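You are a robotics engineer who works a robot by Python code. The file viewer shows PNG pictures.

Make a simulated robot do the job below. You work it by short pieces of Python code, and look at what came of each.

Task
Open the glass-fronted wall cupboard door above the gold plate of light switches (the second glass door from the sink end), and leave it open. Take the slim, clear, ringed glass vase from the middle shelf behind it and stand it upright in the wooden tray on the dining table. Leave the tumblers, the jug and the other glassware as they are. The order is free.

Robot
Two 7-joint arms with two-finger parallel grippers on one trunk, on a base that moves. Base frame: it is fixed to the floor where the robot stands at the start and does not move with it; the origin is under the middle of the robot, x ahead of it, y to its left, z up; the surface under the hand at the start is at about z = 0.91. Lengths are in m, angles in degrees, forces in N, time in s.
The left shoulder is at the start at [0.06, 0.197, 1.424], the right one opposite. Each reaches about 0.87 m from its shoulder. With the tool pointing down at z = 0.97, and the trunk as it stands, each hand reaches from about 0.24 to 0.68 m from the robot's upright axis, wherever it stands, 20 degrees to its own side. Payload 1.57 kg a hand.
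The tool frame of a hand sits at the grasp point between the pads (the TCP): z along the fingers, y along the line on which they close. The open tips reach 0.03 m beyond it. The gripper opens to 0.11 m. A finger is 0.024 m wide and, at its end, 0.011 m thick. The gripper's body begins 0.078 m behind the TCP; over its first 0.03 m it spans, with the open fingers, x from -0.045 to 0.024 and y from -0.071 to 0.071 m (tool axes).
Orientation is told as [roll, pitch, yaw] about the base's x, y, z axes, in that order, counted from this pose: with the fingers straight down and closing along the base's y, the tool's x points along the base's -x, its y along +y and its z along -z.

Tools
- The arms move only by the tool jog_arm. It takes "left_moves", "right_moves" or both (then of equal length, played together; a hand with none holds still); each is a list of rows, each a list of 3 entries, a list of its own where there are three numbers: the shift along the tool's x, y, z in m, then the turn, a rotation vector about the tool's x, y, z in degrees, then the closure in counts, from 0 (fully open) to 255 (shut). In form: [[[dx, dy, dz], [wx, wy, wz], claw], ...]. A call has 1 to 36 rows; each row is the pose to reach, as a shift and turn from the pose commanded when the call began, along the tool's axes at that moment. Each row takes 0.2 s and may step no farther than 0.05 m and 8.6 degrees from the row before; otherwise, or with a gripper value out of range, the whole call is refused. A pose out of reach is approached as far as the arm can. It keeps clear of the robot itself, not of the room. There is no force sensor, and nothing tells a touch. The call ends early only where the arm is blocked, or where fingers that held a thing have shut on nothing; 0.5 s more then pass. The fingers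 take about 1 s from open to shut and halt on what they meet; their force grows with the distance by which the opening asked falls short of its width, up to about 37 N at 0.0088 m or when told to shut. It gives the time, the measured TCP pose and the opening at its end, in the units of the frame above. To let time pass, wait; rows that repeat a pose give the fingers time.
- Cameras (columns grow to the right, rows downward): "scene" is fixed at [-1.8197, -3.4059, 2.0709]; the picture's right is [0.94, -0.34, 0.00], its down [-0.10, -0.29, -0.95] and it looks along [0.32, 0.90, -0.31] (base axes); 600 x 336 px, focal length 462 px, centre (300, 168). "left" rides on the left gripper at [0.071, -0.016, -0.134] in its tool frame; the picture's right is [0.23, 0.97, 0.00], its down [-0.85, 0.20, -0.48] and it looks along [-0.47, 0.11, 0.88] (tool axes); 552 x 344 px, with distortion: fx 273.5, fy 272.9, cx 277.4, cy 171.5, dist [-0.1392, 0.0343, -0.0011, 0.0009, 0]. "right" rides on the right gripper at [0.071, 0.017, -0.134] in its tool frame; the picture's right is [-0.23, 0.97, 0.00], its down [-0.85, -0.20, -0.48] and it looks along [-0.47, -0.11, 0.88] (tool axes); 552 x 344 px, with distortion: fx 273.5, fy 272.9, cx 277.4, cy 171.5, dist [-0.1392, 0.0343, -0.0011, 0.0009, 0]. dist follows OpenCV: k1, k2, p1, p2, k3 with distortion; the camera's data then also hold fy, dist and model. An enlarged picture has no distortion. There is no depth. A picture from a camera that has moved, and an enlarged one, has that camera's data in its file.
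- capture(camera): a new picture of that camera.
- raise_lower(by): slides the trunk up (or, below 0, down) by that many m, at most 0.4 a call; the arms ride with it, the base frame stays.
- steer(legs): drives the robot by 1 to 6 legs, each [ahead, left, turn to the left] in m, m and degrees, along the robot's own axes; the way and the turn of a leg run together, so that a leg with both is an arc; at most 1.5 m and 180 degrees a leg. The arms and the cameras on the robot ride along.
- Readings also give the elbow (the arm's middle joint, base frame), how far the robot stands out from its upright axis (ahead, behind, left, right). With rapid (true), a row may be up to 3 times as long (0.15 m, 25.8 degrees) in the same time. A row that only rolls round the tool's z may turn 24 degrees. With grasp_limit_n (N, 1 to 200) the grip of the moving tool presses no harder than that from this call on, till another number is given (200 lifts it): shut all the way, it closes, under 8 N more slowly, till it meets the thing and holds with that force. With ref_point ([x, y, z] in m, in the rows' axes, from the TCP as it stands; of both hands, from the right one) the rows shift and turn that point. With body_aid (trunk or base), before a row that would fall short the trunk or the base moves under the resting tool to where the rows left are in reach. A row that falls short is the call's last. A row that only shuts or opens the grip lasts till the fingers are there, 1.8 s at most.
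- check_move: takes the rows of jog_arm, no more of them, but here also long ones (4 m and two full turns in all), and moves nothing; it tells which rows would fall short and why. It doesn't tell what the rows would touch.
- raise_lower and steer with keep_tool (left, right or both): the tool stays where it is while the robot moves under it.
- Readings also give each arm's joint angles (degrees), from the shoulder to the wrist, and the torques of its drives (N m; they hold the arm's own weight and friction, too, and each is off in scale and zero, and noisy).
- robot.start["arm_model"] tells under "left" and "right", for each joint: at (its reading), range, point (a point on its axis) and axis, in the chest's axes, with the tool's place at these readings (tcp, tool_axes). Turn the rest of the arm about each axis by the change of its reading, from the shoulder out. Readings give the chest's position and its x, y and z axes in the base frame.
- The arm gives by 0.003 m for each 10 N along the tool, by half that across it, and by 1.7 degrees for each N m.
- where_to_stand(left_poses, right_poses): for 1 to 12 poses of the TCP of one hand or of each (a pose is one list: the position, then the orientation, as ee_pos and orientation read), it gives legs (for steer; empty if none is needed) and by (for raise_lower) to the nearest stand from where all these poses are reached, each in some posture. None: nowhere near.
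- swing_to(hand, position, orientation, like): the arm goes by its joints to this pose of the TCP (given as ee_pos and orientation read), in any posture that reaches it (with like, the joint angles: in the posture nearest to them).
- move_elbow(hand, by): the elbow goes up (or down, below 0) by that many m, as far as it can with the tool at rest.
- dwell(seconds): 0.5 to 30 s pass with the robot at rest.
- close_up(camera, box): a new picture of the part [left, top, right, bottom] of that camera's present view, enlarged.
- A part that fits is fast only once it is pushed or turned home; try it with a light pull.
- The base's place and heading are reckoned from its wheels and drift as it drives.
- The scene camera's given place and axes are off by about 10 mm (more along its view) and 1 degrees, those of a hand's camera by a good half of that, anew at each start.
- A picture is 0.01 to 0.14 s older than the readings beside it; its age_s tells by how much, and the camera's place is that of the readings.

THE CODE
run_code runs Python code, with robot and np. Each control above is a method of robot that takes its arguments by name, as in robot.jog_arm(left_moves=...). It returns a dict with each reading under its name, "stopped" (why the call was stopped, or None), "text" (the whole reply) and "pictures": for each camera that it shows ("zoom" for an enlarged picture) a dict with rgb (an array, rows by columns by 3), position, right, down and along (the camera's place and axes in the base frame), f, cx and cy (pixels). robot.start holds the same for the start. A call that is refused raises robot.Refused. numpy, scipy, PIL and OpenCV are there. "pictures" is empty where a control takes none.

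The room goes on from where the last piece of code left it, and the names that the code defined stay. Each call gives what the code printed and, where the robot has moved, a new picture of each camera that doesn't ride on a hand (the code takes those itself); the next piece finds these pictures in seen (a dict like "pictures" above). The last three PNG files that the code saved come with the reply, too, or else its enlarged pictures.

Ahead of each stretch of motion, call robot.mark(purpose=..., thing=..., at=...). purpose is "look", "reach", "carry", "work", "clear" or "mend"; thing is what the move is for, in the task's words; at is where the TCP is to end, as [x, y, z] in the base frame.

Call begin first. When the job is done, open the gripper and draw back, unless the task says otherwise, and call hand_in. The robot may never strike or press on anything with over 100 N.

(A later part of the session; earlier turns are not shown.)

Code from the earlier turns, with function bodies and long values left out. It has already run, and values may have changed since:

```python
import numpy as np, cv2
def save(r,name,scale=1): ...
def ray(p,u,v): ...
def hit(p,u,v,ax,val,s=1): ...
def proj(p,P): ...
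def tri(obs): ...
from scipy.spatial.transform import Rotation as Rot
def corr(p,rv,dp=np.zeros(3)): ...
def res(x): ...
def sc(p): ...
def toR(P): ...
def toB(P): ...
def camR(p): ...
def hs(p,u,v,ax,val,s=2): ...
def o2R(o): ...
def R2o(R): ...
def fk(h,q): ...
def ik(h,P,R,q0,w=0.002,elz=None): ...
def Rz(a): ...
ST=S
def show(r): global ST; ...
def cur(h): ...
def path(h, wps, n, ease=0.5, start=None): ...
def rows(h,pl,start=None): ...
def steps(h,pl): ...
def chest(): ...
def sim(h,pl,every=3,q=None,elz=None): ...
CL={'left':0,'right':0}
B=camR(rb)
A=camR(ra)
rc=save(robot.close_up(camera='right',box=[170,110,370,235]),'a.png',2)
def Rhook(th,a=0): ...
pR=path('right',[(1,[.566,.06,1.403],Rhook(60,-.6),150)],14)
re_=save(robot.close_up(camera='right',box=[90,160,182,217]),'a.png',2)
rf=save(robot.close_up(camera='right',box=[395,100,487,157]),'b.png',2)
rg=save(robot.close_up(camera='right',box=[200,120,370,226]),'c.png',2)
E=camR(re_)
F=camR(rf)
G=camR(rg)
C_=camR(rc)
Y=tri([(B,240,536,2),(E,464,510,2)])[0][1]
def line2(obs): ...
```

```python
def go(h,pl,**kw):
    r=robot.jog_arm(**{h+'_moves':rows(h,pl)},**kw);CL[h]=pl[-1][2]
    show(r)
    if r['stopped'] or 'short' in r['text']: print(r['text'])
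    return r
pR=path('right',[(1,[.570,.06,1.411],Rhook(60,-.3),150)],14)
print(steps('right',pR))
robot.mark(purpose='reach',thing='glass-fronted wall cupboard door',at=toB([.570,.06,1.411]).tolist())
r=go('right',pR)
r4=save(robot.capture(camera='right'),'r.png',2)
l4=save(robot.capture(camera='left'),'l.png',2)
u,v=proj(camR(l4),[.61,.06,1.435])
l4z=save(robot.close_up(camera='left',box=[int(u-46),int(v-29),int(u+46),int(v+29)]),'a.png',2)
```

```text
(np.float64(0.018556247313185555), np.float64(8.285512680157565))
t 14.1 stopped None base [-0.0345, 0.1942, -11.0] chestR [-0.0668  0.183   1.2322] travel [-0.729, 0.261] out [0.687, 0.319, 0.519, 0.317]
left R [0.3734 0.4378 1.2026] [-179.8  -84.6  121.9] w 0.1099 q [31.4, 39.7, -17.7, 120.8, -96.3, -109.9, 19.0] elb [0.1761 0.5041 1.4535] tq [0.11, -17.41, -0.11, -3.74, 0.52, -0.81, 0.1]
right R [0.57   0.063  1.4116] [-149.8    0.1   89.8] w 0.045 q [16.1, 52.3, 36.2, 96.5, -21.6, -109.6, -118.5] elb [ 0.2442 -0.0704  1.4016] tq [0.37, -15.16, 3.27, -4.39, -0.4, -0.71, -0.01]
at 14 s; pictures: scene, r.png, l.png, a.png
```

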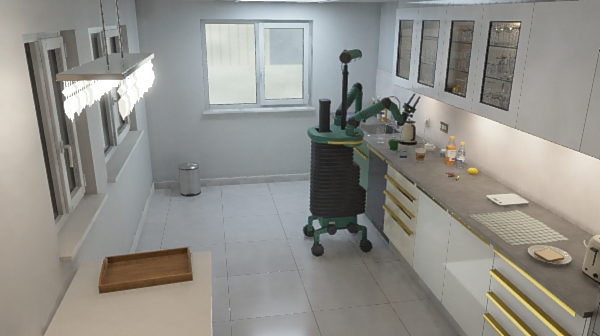

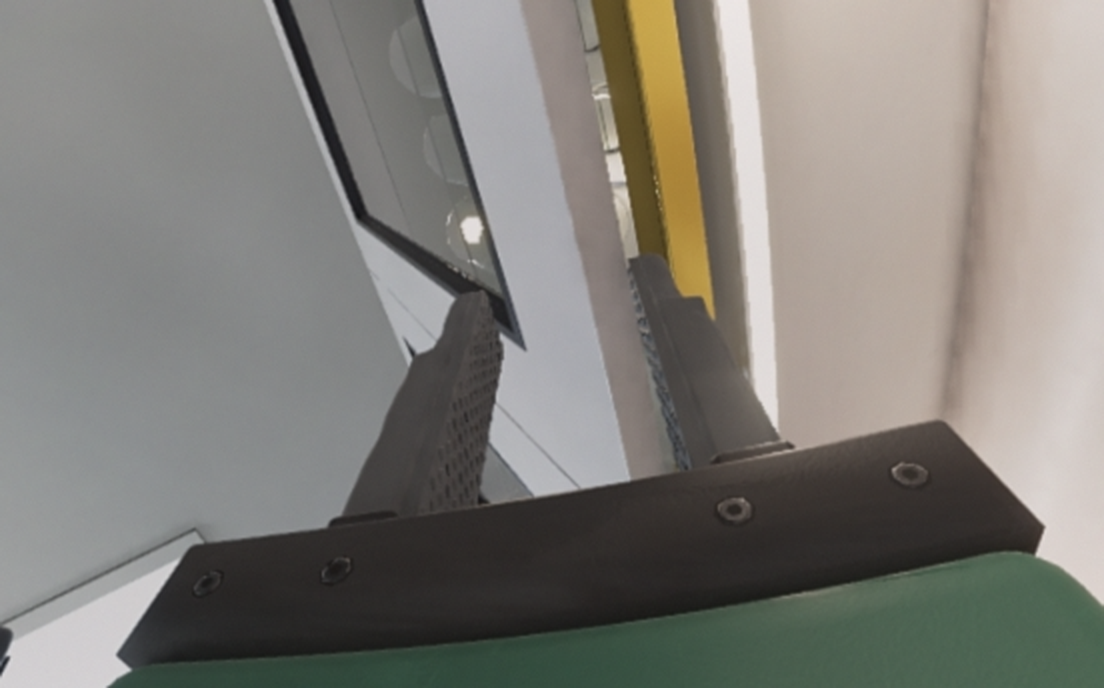

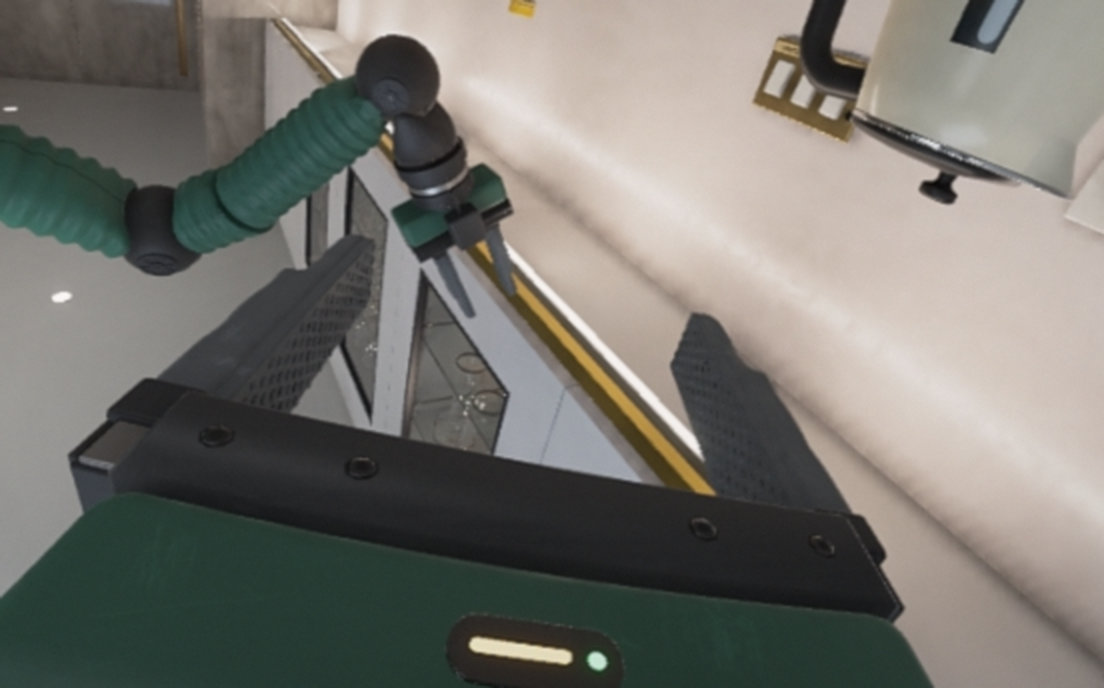

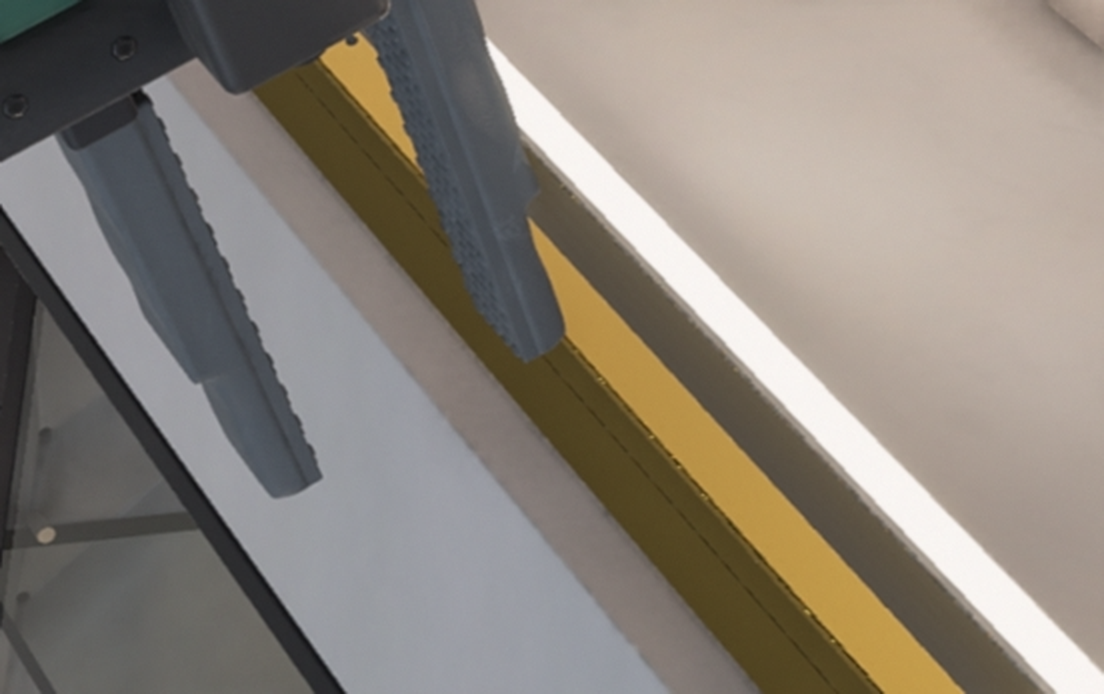

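```python
r4z=save(robot.close_up(camera='right',box=[280,100,372,157]),'a.png',2)
r4y=save(robot.close_up(camera='right',box=[180,110,400,247]),'b.png',2)
def camT(p,h):
    P=np.array(ST[h+'_ee_pos']);R=o2R(ST[h+'_orientation']);q=dict(p)
    for k in('right','down','along'): q[k]=R.T@p[k]
    q['position']=R.T@(p['position']-P);return q
T=camT(r4z,'right');print(T['position'])
for P in [(.012,.0225,.03),(.012,.0335,.03),(-.012,.0225,.03)]: print(proj(T,P)*2)
P0,Rc=cur('right')
for P in [(0.6163,.06,1.451),(0.6275,.06,1.439),(.5985,.06,1.4515),(.642,.06,1.479)]:
    t=Rc.T@(np.array(P)-P0);print(t,proj(T,t)*2,proj(T,t+[.01,0,0])*2)
```

```text
[ 0.0718  0.017  -0.132 ]
[340.3344 334.8954]
[546.7104 289.0469]
[415.2138 730.4445]
[0.003  0.0202 0.0574] [286.3798 330.0891] [255.9087 175.9011]
[0.0029 0.036  0.0526] [550.9608 300.0012] [526.1274 140.2003]
[0.003  0.0046 0.0488] [ 41.8699 433.772 ] [  4.375  277.4535]
[0.0029 0.0284 0.0945] [354.5616 132.3934] [329.7969  -4.1938]
at 14 s; pictures: a.png, b.png
```

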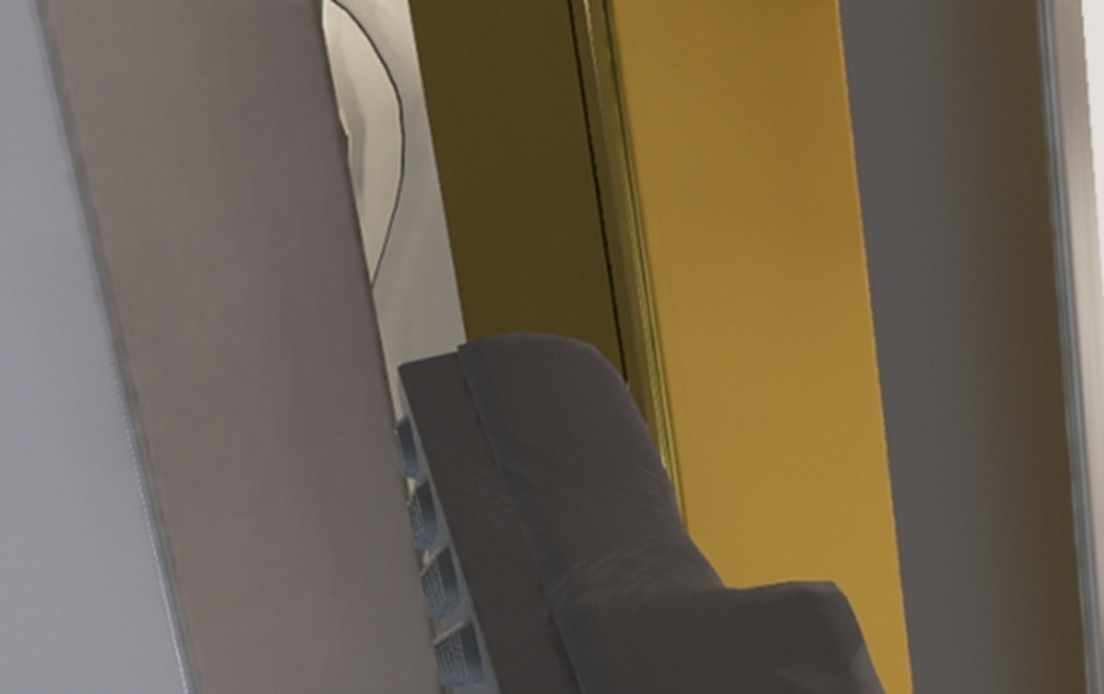

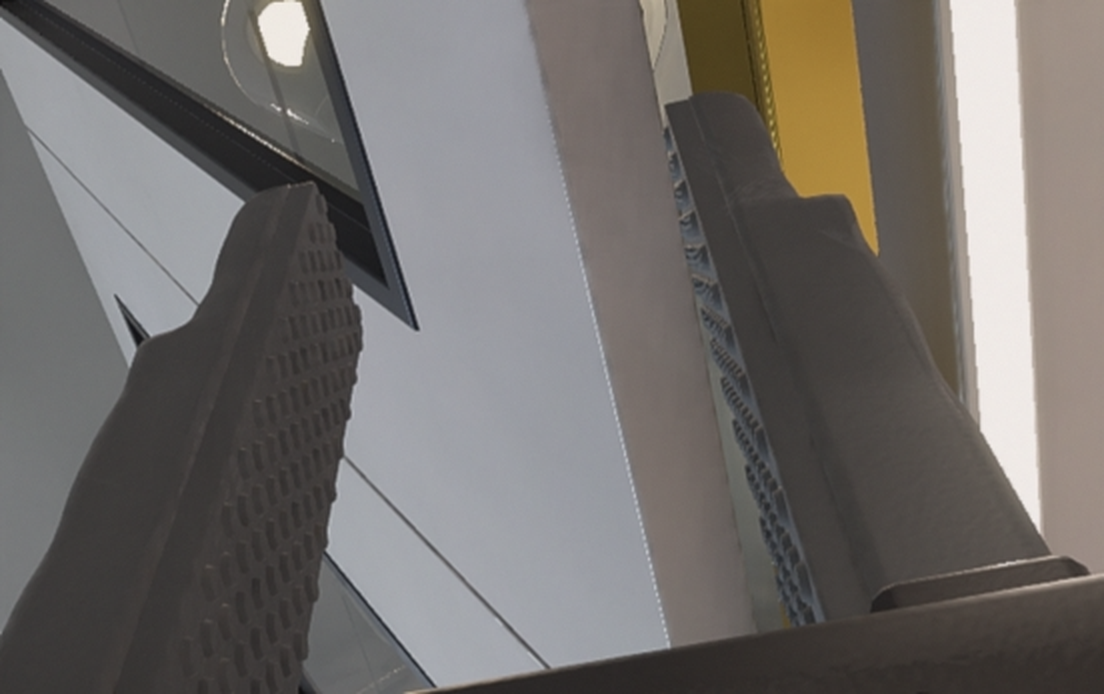

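```python
robot.mark(purpose='reach',thing='glass-fronted wall cupboard door',at=ST['right_ee_pos'])
r=show(robot.move_elbow(hand='right',by=-0.11))
r5z=save(robot.close_up(camera='right',box=[280,100,372,157]),'a.png',2)
T=camT(r5z,'right')
Ty=dict(T);Ty.update({k:r4y[k] for k in('f','cx','cy')})
a=hit(Ty,315,184,2,.03,2);b=hit(Ty,666,104,2,.03,2);print(a,b,(a+b)/2,T['position'])
```

```text
t 15.5 stopped None base [-0.0345, 0.1942, -11.0] chestR [-0.0667  0.1825  1.2318] travel [-0.729, 0.261] out [0.686, 0.319, 0.519, 0.424]
left R [0.3735 0.4373 1.2028] [179.8 -84.6 122.1] w 0.1099 q [31.4, 39.6, -17.8, 120.8, -96.3, -109.9, 19.1] elb [0.1761 0.5041 1.4535] tq [0.33, -16.45, 0.01, -3.64, 0.56, -0.77, -0.02]
right R [0.5685 0.0615 1.4112] [-149.8   -0.1   89.8] w 0.045 q [35.9, 78.3, 73.9, 96.8, -54.8, -89.9, -143.7] elb [ 0.2545 -0.1704  1.2824] tq [0.42, -14.27, 7.22, -1.36, -0.7, -0.41, -0.02]
[ 0.0094 -0.0203  0.03  ] [0.0099 0.0267 0.03  ] [0.0096 0.0032 0.03  ] [ 0.0716  0.0177 -0.1319]
at 16 s; pictures: scene, a.png
```

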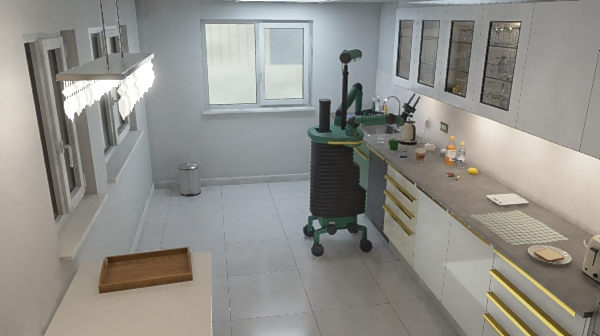

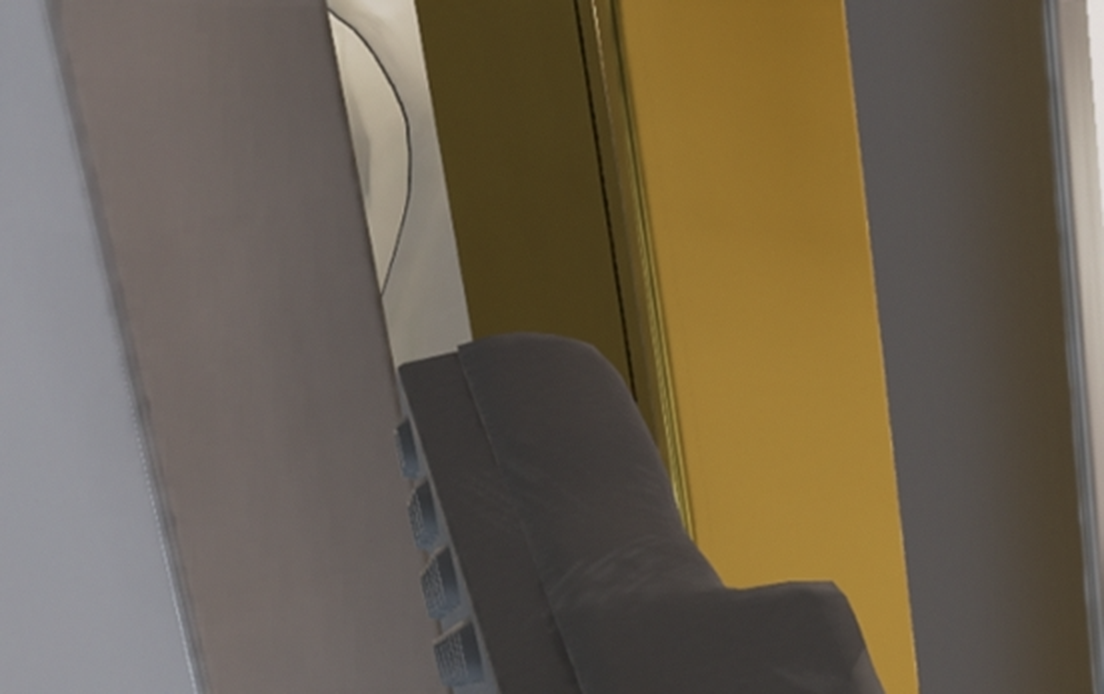

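```python
P0,Rc=cur('right')
robot.mark(purpose='reach',thing='glass-fronted wall cupboard door',at=toB(P0+Rc@[0,.002,.04]).tolist())
mv=[[[0,y,z],[0,0,0],150] for y,z in[(.001,.006),(.002,.014),(.002,.021),(.002,.027),(.002,.032),(.002,.037),(.002,.040)]]
r=show(robot.jog_arm(right_moves=mv))
r6z=save(robot.close_up(camera='right',box=[240,90,400,190]),'a.png',2)
l6z=save(robot.close_up(camera='left',box=[int(u-46),int(v-22),int(u+46),int(v+36)]),'b.png',2)
print(Rc.T@(cur('right')[0]-P0))
```

```text
t 17.5 stopped None base [-0.0345, 0.1942, -11.0] chestR [-0.0667  0.1827  1.2318] travel [-0.729, 0.261] out [0.708, 0.319, 0.519, 0.414]
left R [0.3735 0.4375 1.2026] [180.  -84.5 122. ] w 0.1099 q [31.4, 39.6, -17.7, 120.8, -96.3, -109.9, 19.1] elb [0.1761 0.5041 1.4535] tq [0.08, -17.5, 0.1, -3.26, 0.53, -0.81, 0.01]
right R [0.5919 0.0613 1.4435] [-150.     0.1   89.9] w 0.045 q [34.0, 75.6, 75.7, 90.9, -51.8, -85.3, -140.9] elb [ 0.256  -0.1586  1.3014] tq [0.51, -14.89, 7.45, -1.19, -0.58, -0.52, -0.04]
[-0.      0.004   0.0397]
at 18 s; pictures: scene, a.png, b.png
```

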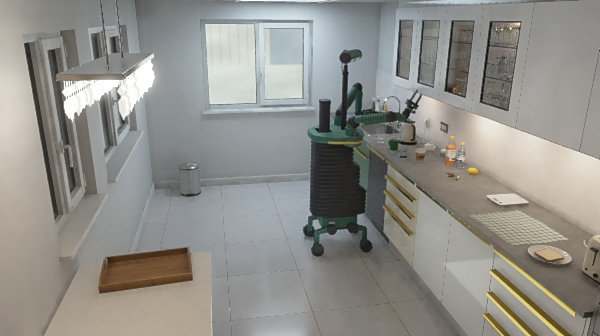

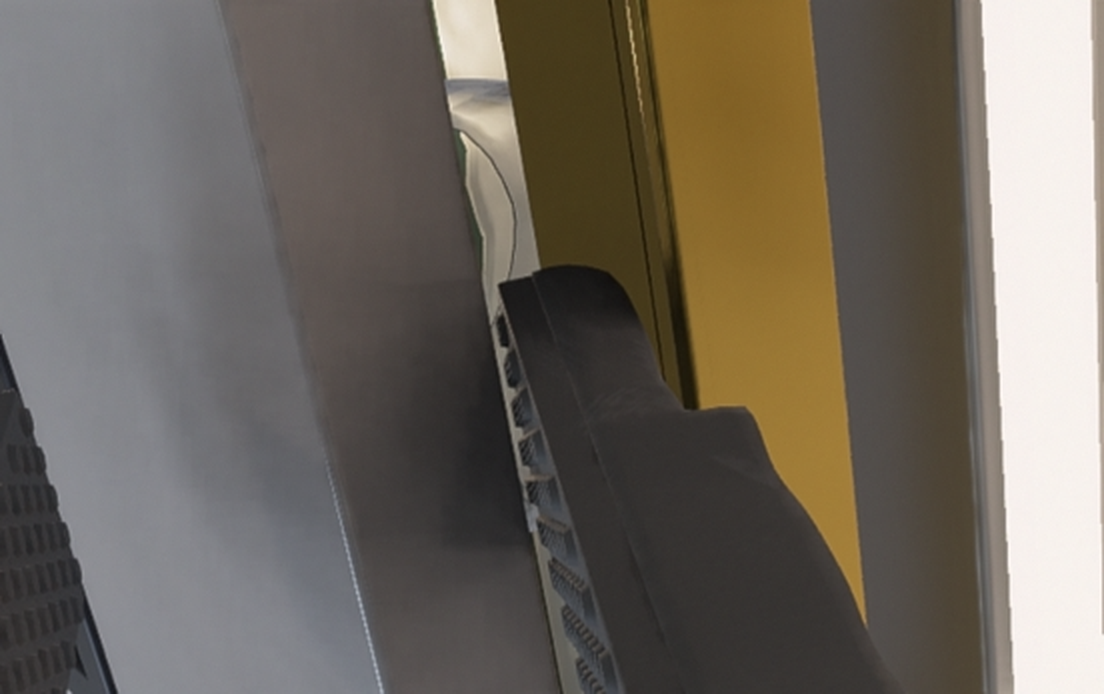

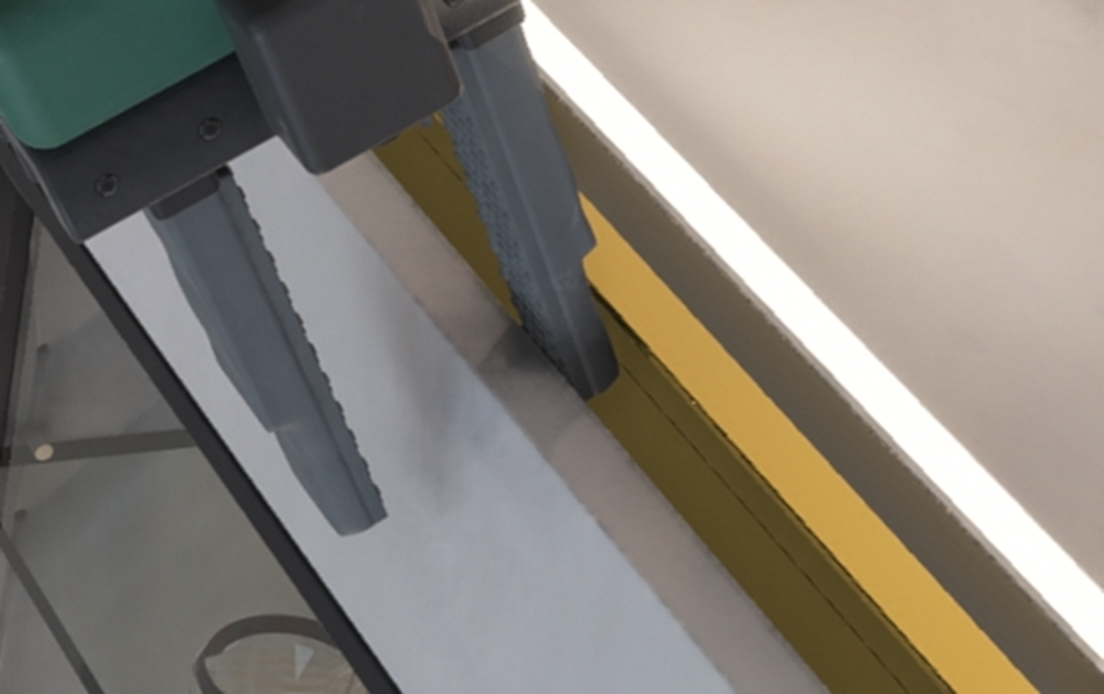

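```python
np.set_printoptions(precision=3)
P0,Rc=cur('right')
K0=P0+Rc@[0,.0225,.022]
H=np.array([.607,-.277,0])
def doorpose(a,th,d,w=.045,dr=0):
    R=Rhook(th,a-.2);K=H+Rz(a)@(K0-H+[0,dr,0])
    return (K-R@[0,w/2,.03-d],R,150)
st1=[doorpose(a,th,d) for a,th,d in[(.15,60,.011),(.5,60.3,.014),(1.2,61,.016),(2.4,62,.018),(4,63,.020),(6,64,.022),(8.5,65,.023),(11.5,66,.024),(15,67,.024)]]
st2=[doorpose(a,67+5*(a-15)/75,.024) for a in np.linspace(15,92,22)[1:]]
sim('right',st1+st2,elz=1.29)
c=robot.check_move(right_moves=rows('right',st1+st2))['text'];print(c)
robot.mark(purpose='work',thing='glass-fronted wall cupboard door',at=toB(st2[-1][0]).tolist())
r=go('right',st1)
r7=save(robot.capture(camera='right'),'r.png',2)
l7=save(robot.capture(camera='left'),'l.png',2)
```

```text
0 [0.593 0.061 1.446] [  34.   78.   78.   90.  -54.  -83. -142.] 0.0 elb [ 0.259 -0.16   1.289] wr [0.471 0.062 1.236]
3 [0.583 0.061 1.451] [  36.   78.   79.   91.  -57.  -83. -140.] 0.0 elb [ 0.256 -0.165  1.289] wr [0.469 0.056 1.237]
6 [0.549 0.056 1.454] [  40.   78.   80.   97.  -62.  -84. -135.] 0.0 elb [ 0.243 -0.186  1.289] wr [0.448 0.042 1.234]
9 [0.491 0.041 1.454] [  50.   79.   81.  110.  -68.  -84. -128.] 0.0 elb [ 0.21  -0.226  1.29 ] wr [0.402 0.011 1.23 ]
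12 [0.433 0.013 1.454] [  62.   79.   83.  121.  -74.  -82. -118.] 0.0 elb [ 0.16  -0.268  1.29 ] wr [ 0.353 -0.031  1.229]
15 [ 0.381 -0.025  1.454] [  75.   79.   83.  129.  -81.  -81. -102.] 0.0 elb [ 0.099 -0.3    1.29 ] wr [ 0.313 -0.083  1.227]
18 [ 0.337 -0.073  1.454] [ 87.  79.  83. 131. -89. -82. -81.] 0.0 elb [ 0.036 -0.317  1.29 ] wr [ 0.284 -0.14   1.226]
21 [ 0.303 -0.129  1.453] [ 97.  79.  83. 128. -96. -86. -58.] 0.0 elb [-0.015 -0.321  1.29 ] wr [ 0.265 -0.202  1.225]
24 [ 0.28  -0.189  1.453] [ 102.   79.   81.  121. -100.  -92.  -36.] 0.0 elb [-0.042 -0.319  1.29 ] wr [ 0.257 -0.265  1.223]
27 [ 0.269 -0.253  1.453] [ 102.   78.   79.  109. -100. -100.  -14.] 0.0 elb [-0.042 -0.319  1.29 ] wr [ 0.262 -0.329  1.222]
29 [ 0.269 -0.297  1.452] [  99.   78.   77.   99.  -98. -105.    0.] 0.0 elb [-0.028 -0.32   1.29 ] wr [ 0.271 -0.371  1.221]
every row is in reach
t 20.0 stopped None base [-0.0346, 0.1942, -11.0] chestR [-0.067  0.181  1.233] travel [-0.729, 0.261] out [0.628, 0.319, 0.519, 0.462]
left R [0.373 0.437 1.202] [179.9 -84.5 122. ] w 0.1099 q [31.4, 39.7, -17.7, 120.7, -96.2, -109.9, 19.1] elb [0.18  0.505 1.448] tq [-0.4, -17.26, 0.32, -4.01, 0.56, -0.76, 0.08]
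right R [0.511 0.045 1.456] [-157.     0.1  104.7] w 0.0452 q [45.2, 73.0, 76.4, 105.6, -61.9, -89.5, -128.9] elb [ 0.222 -0.206  1.317] tq [-0.62, -12.21, 6.84, -1.53, -0.42, -0.44, -0.06]
at 20 s; pictures: scene, r.png, l.png
```

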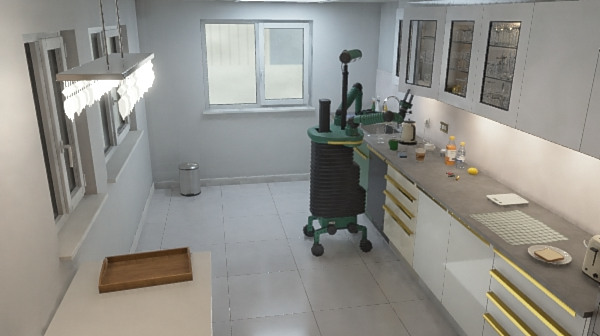

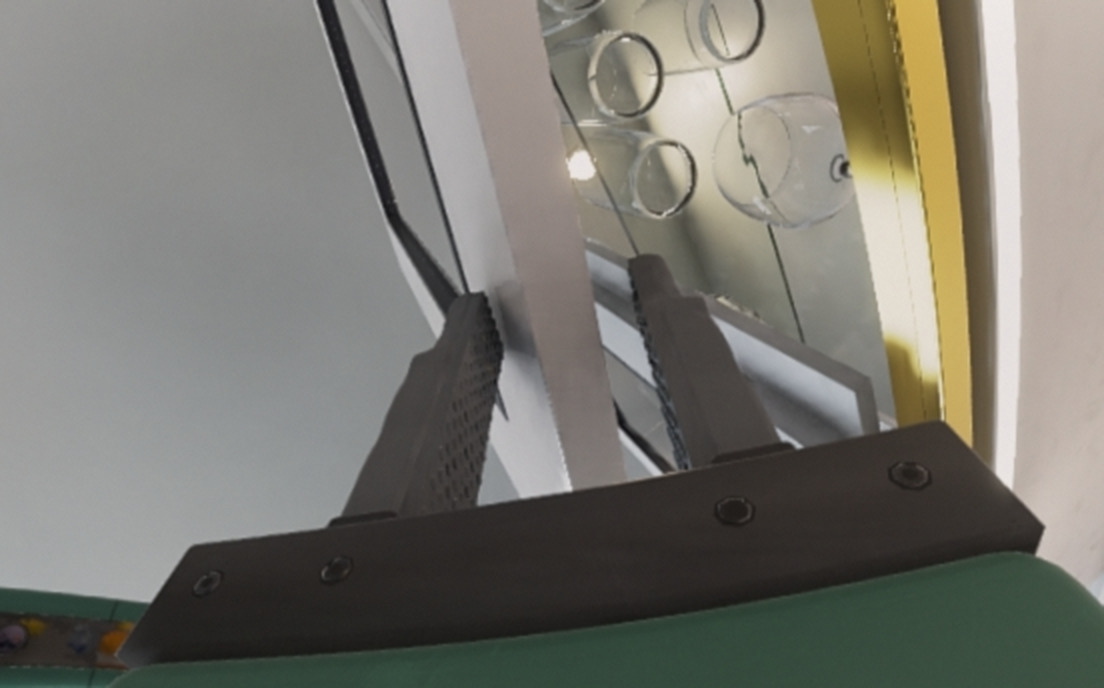

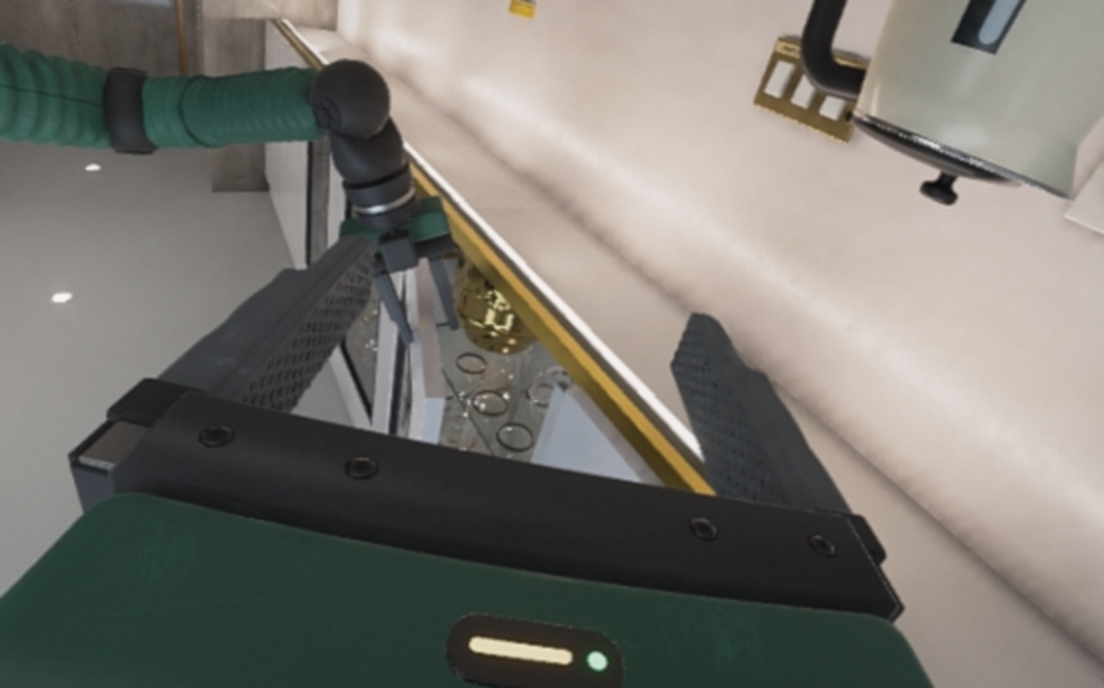

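```python
u_=np.arange(1,21)/20;s_=0.15*u_+0.85*(3*u_**2-2*u_**3)
st2=[doorpose(15+75*s,67+5*s,.024) for s in s_]
print(steps('right',st2))
robot.mark(purpose='work',thing='glass-fronted wall cupboard door',at=toB(st2[-1][0]).tolist())
r=go('right',st2)
r8=save(robot.capture(camera='right'),'r.png',2)
l8=save(robot.capture(camera='left'),'l.png',2)
s8=save(robot.close_up(camera='scene',box=[320,0,500,170]),'a.png',2)
```

```text
(np.float64(0.03147659118739711), np.float64(5.339630443895462))
t 25.3 stopped None base [-0.0345, 0.1942, -11.0] chestR [-0.069  0.181  1.233] travel [-0.729, 0.261] out [0.515, 0.32, 0.518, 0.595]
left R [0.374 0.436 1.201] [179.6 -84.7 122.5] w 0.1099 q [31.3, 39.8, -17.7, 120.6, -96.1, -109.9, 19.1] elb [0.179 0.507 1.453] tq [0.16, -17.56, -0.05, -3.71, 0.58, -0.82, 0.1]
right R [ 0.27  -0.284  1.452] [-162.2   -0.2  179.9] w 0.0451 q [100.9, 82.8, 82.3, 103.1, -102.7, -98.3, -3.7] elb [-0.04  -0.325  1.27 ] tq [-0.08, -12.71, 7.22, 0.24, 0.13, -0.18, -0.09]
at 25 s; pictures: scene, r.png, l.png, a.png
```

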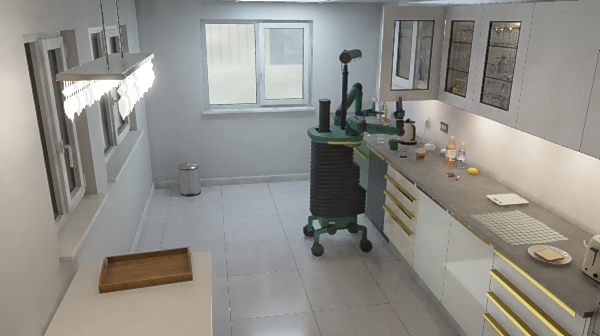

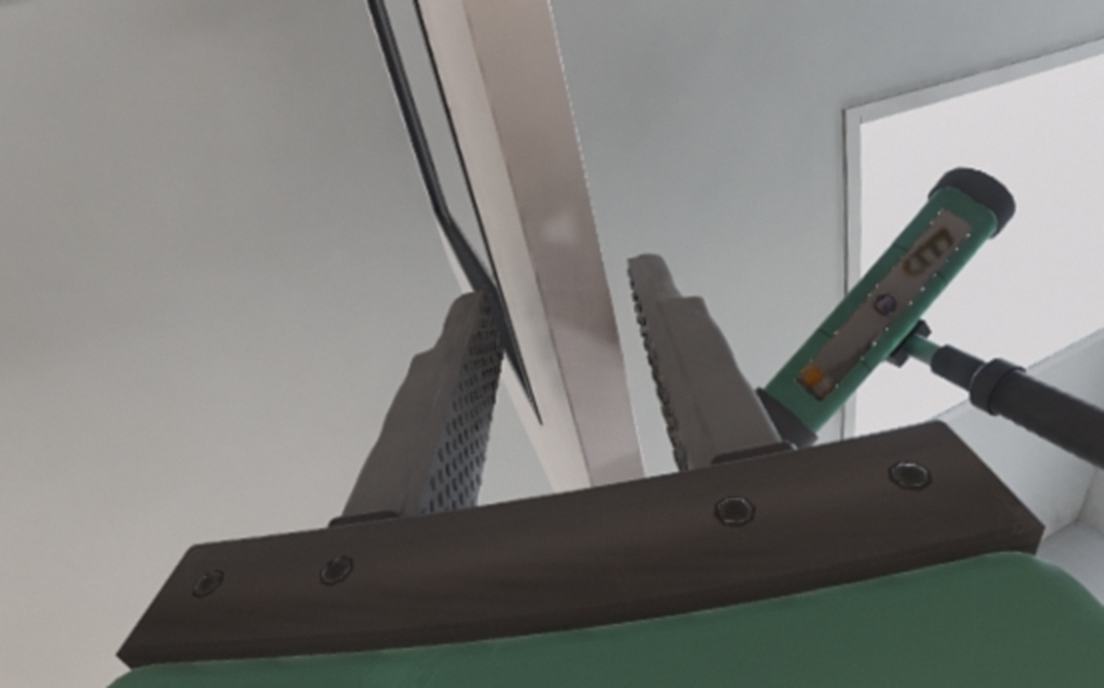

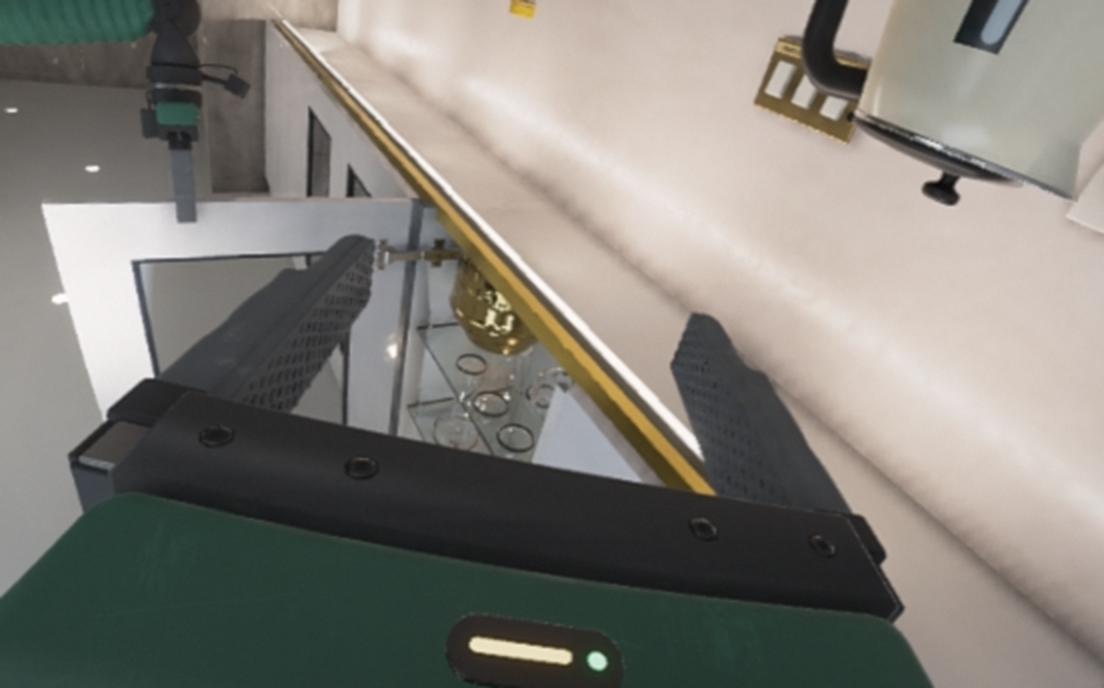

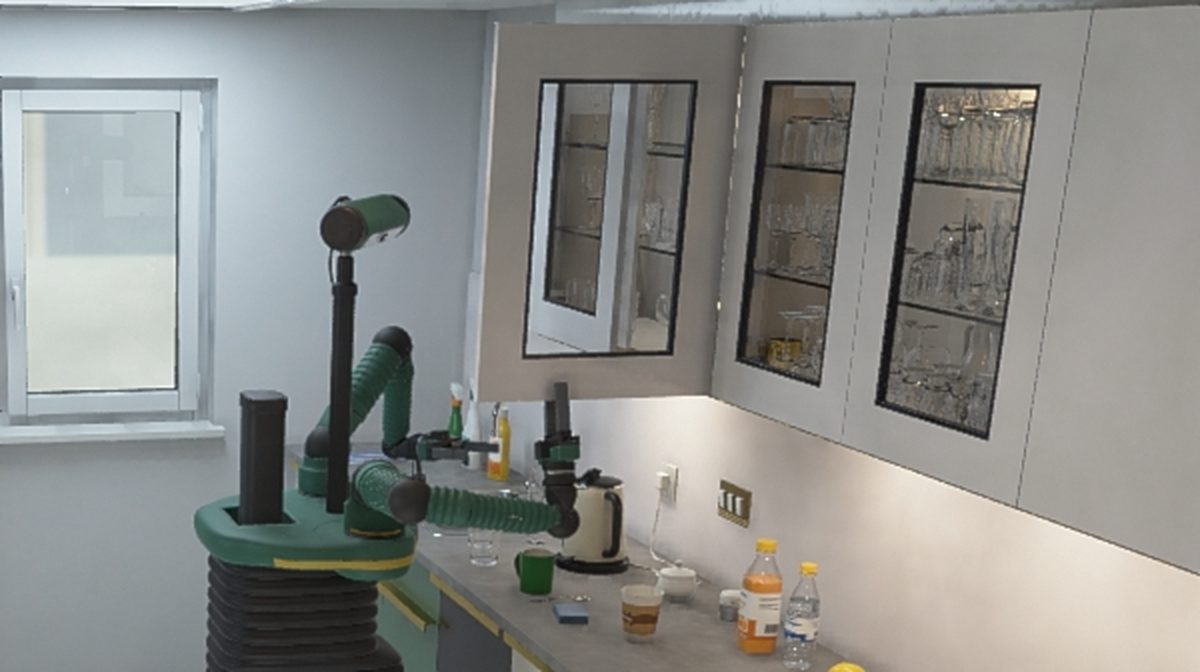

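```python
def Rtop(tilt,yaw=0): return o2R([0,-90+tilt,yaw])@Rz(180)
def boxd(P,lo,hi): return np.linalg.norm(np.maximum(0,np.maximum(np.array(lo)-P,P-np.array(hi))),axis=-1)
def spheres(h,q,C,Rc):
    p,r,J=fk(h,q);S_=[]
    for a,b in((J[1],J[3]),(J[3],J[4]),(J[4],J[5])):
        S_+=[(a+(b-a)*t,.05) for t in np.linspace(0,1,8)]
    S_+=[(p+r@[0,0,z],.04) for z in(-.2,-.17,-.14)]
    S_+=[(p+r@[0,y,-.1],.036) for y in(-.05,0,.05)]+[(p+r@[-.025,0,-.1],.028),(p+r@[.078,.017,-.145],.028)]
    S_+=[(p+r@[0,y,z],.014) for y in(-.05,.05) for z in(-.06,-.03,0,.02)]
    return np.array([Rc@s[0]+C for s in S_]),np.array([s[1] for s in S_])
def clear(h,q,C,Rc):
    P,r=spheres(h,q,C,Rc)
    return (boxd(P,[.10,-.295,1.45],[.6,-.265,2.15])-r).min(),(boxd(P,[.6,-2,1.44],[.9,.8,2.15])-r).min()
C,Rc=chest()
pOut=path('right',[(.3,[.272,-.292,1.388],Rhook(76,88),150),(1,[.345,-.13,1.385],Rot.from_euler('y',14,degrees=True).as_matrix()@Rhook(95,58),110)],10)
print(steps('right',pOut));sim('right',pOut,every=1)
q=np.array(ST['right_joint angles'])
for p,r,c in pOut: q,e=ik('right',Rc.T@(p-C),Rc.T@r,q)
q0=q
Ppre=np.array([.52,-.135,1.81-.25]);Rpre=Rtop(10,-3)
q1,e=ik('right',Rc.T@(Ppre-C),Rc.T@Rpre,np.array([20,10,0,85,-110,-25,-70.]));print(q1,e)
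for t in np.linspace(0,1,11):
    q=q0+(q1-q0)*t;print(round(t,1),Rc@fk('right',q)[0]+C,np.array(clear('right',q,C,Rc)),Rc@fk('right',q)[2][3]+C)
C2=C+[0,0,.25];q=q1
for x in(.55,.6,.65,.7):
    q,e=ik('right',Rc.T@(np.array([x,-.14,1.78+(.7-x)*.17])-C2),Rc.T@Rpre,q);print(q.round(),round(e,2),np.array(clear('right',q,C2,Rc)))
print(robot.check_move(right_moves=rows('right',pOut))['text'])
l8z=save(robot.close_up(camera='left',box=[185,150,305,225]),'a.png',2)
```

```text
(np.float64(0.0373130319386682), np.float64(6.350687261325152))
0 [ 0.27  -0.288  1.434] [ 100.   85.   80.  102. -104. -100.   -4.] 0.0 elb [-0.036 -0.327  1.256] wr [ 0.269 -0.359  1.201]
1 [ 0.271 -0.291  1.41 ] [ 100.   87.   78.  101. -106. -101.   -5.] 0.0 elb [-0.034 -0.327  1.241] wr [ 0.269 -0.357  1.176]
2 [ 0.272 -0.292  1.39 ] [  99.   89.   76.  101. -107. -102.   -7.] 0.0 elb [-0.032 -0.328  1.228] wr [ 0.27  -0.353  1.155]
3 [ 0.274 -0.29   1.387] [ 100.   90.   76.  104. -106. -100.  -12.] 0.0 elb [-0.037 -0.327  1.225] wr [ 0.265 -0.342  1.15 ]
4 [ 0.281 -0.277  1.386] [ 101.   91.   76.  109. -104.  -97.  -21.] 0.0 elb [-0.041 -0.327  1.222] wr [ 0.261 -0.316  1.147]
5 [ 0.292 -0.253  1.386] [ 100.   92.   76.  115. -102.  -94.  -32.] 0.0 elb [-0.036 -0.327  1.217] wr [ 0.263 -0.28   1.146]
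6 [ 0.305 -0.222  1.385] [ 97.  93.  76. 121. -99. -92. -45.] 0.0 elb [-0.021 -0.327  1.208] wr [ 0.27  -0.235  1.145]
7 [ 0.32  -0.188  1.385] [ 93.  95.  76. 125. -97. -90. -58.] 0.0 elb [ 0.004 -0.326  1.197] wr [ 0.279 -0.189  1.146]
8 [ 0.334 -0.156  1.385] [ 87.  97.  77. 127. -95. -89. -70.] 0.0 elb [ 0.034 -0.321  1.186] wr [ 0.289 -0.145  1.147]
9 [ 0.345 -0.13   1.385] [ 82.  99.  78. 128. -94. -89. -79.] 0.0 elb [ 0.062 -0.313  1.176] wr [ 0.297 -0.112  1.147]
[  23.569   -5.162    3.727   91.425 -128.402  -22.087  -52.218] 0.0013796097104503767
0.0 [ 0.345 -0.13   1.385] [0.087 0.214] [ 0.062 -0.313  1.176]
0.1 [ 0.387 -0.044  1.354] [0.172 0.192] [ 0.091 -0.31   1.228]
0.2 [0.415 0.024 1.304] [0.12  0.197] [ 0.118 -0.295  1.28 ]
0.3 [0.433 0.064 1.246] [0.068 0.205] [ 0.138 -0.27   1.332]
0.4 [0.452 0.072 1.194] [0.025 0.229] [ 0.15  -0.237  1.381]
0.5 [0.475 0.052 1.164] [0.021 0.236] [ 0.152 -0.198  1.426]
0.6 [0.505 0.013 1.167] [0.048 0.189] [ 0.142 -0.156  1.465]
0.7 [ 0.536 -0.034  1.211] [0.068 0.116] [ 0.12  -0.114  1.499]
0.8 [ 0.558 -0.078  1.297] [0.059 0.073] [ 0.087 -0.074  1.524]
0.9 [ 0.557 -0.112  1.418] [0.056 0.022] [ 0.044 -0.041  1.54 ]
1.0 [ 0.52  -0.135  1.56 ] [0.049 0.044] [-0.006 -0.016  1.546]
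[  23.    0.    4.   86. -130.  -21.  -51.] 0.0 [0.044 0.014]
[  19.    9.    3.   77. -136.  -19.  -45.] 0.0 [ 0.044 -0.014]
[  13.   19.   -1.   66. -142.  -20.  -38.] 0.0 [ 0.044 -0.014]
[   9.   31.   -7.   49. -146.  -24.  -31.] 0.0 [ 0.044 -0.036]
every row is in reach
at 25 s; pictures: scene, a.png
```

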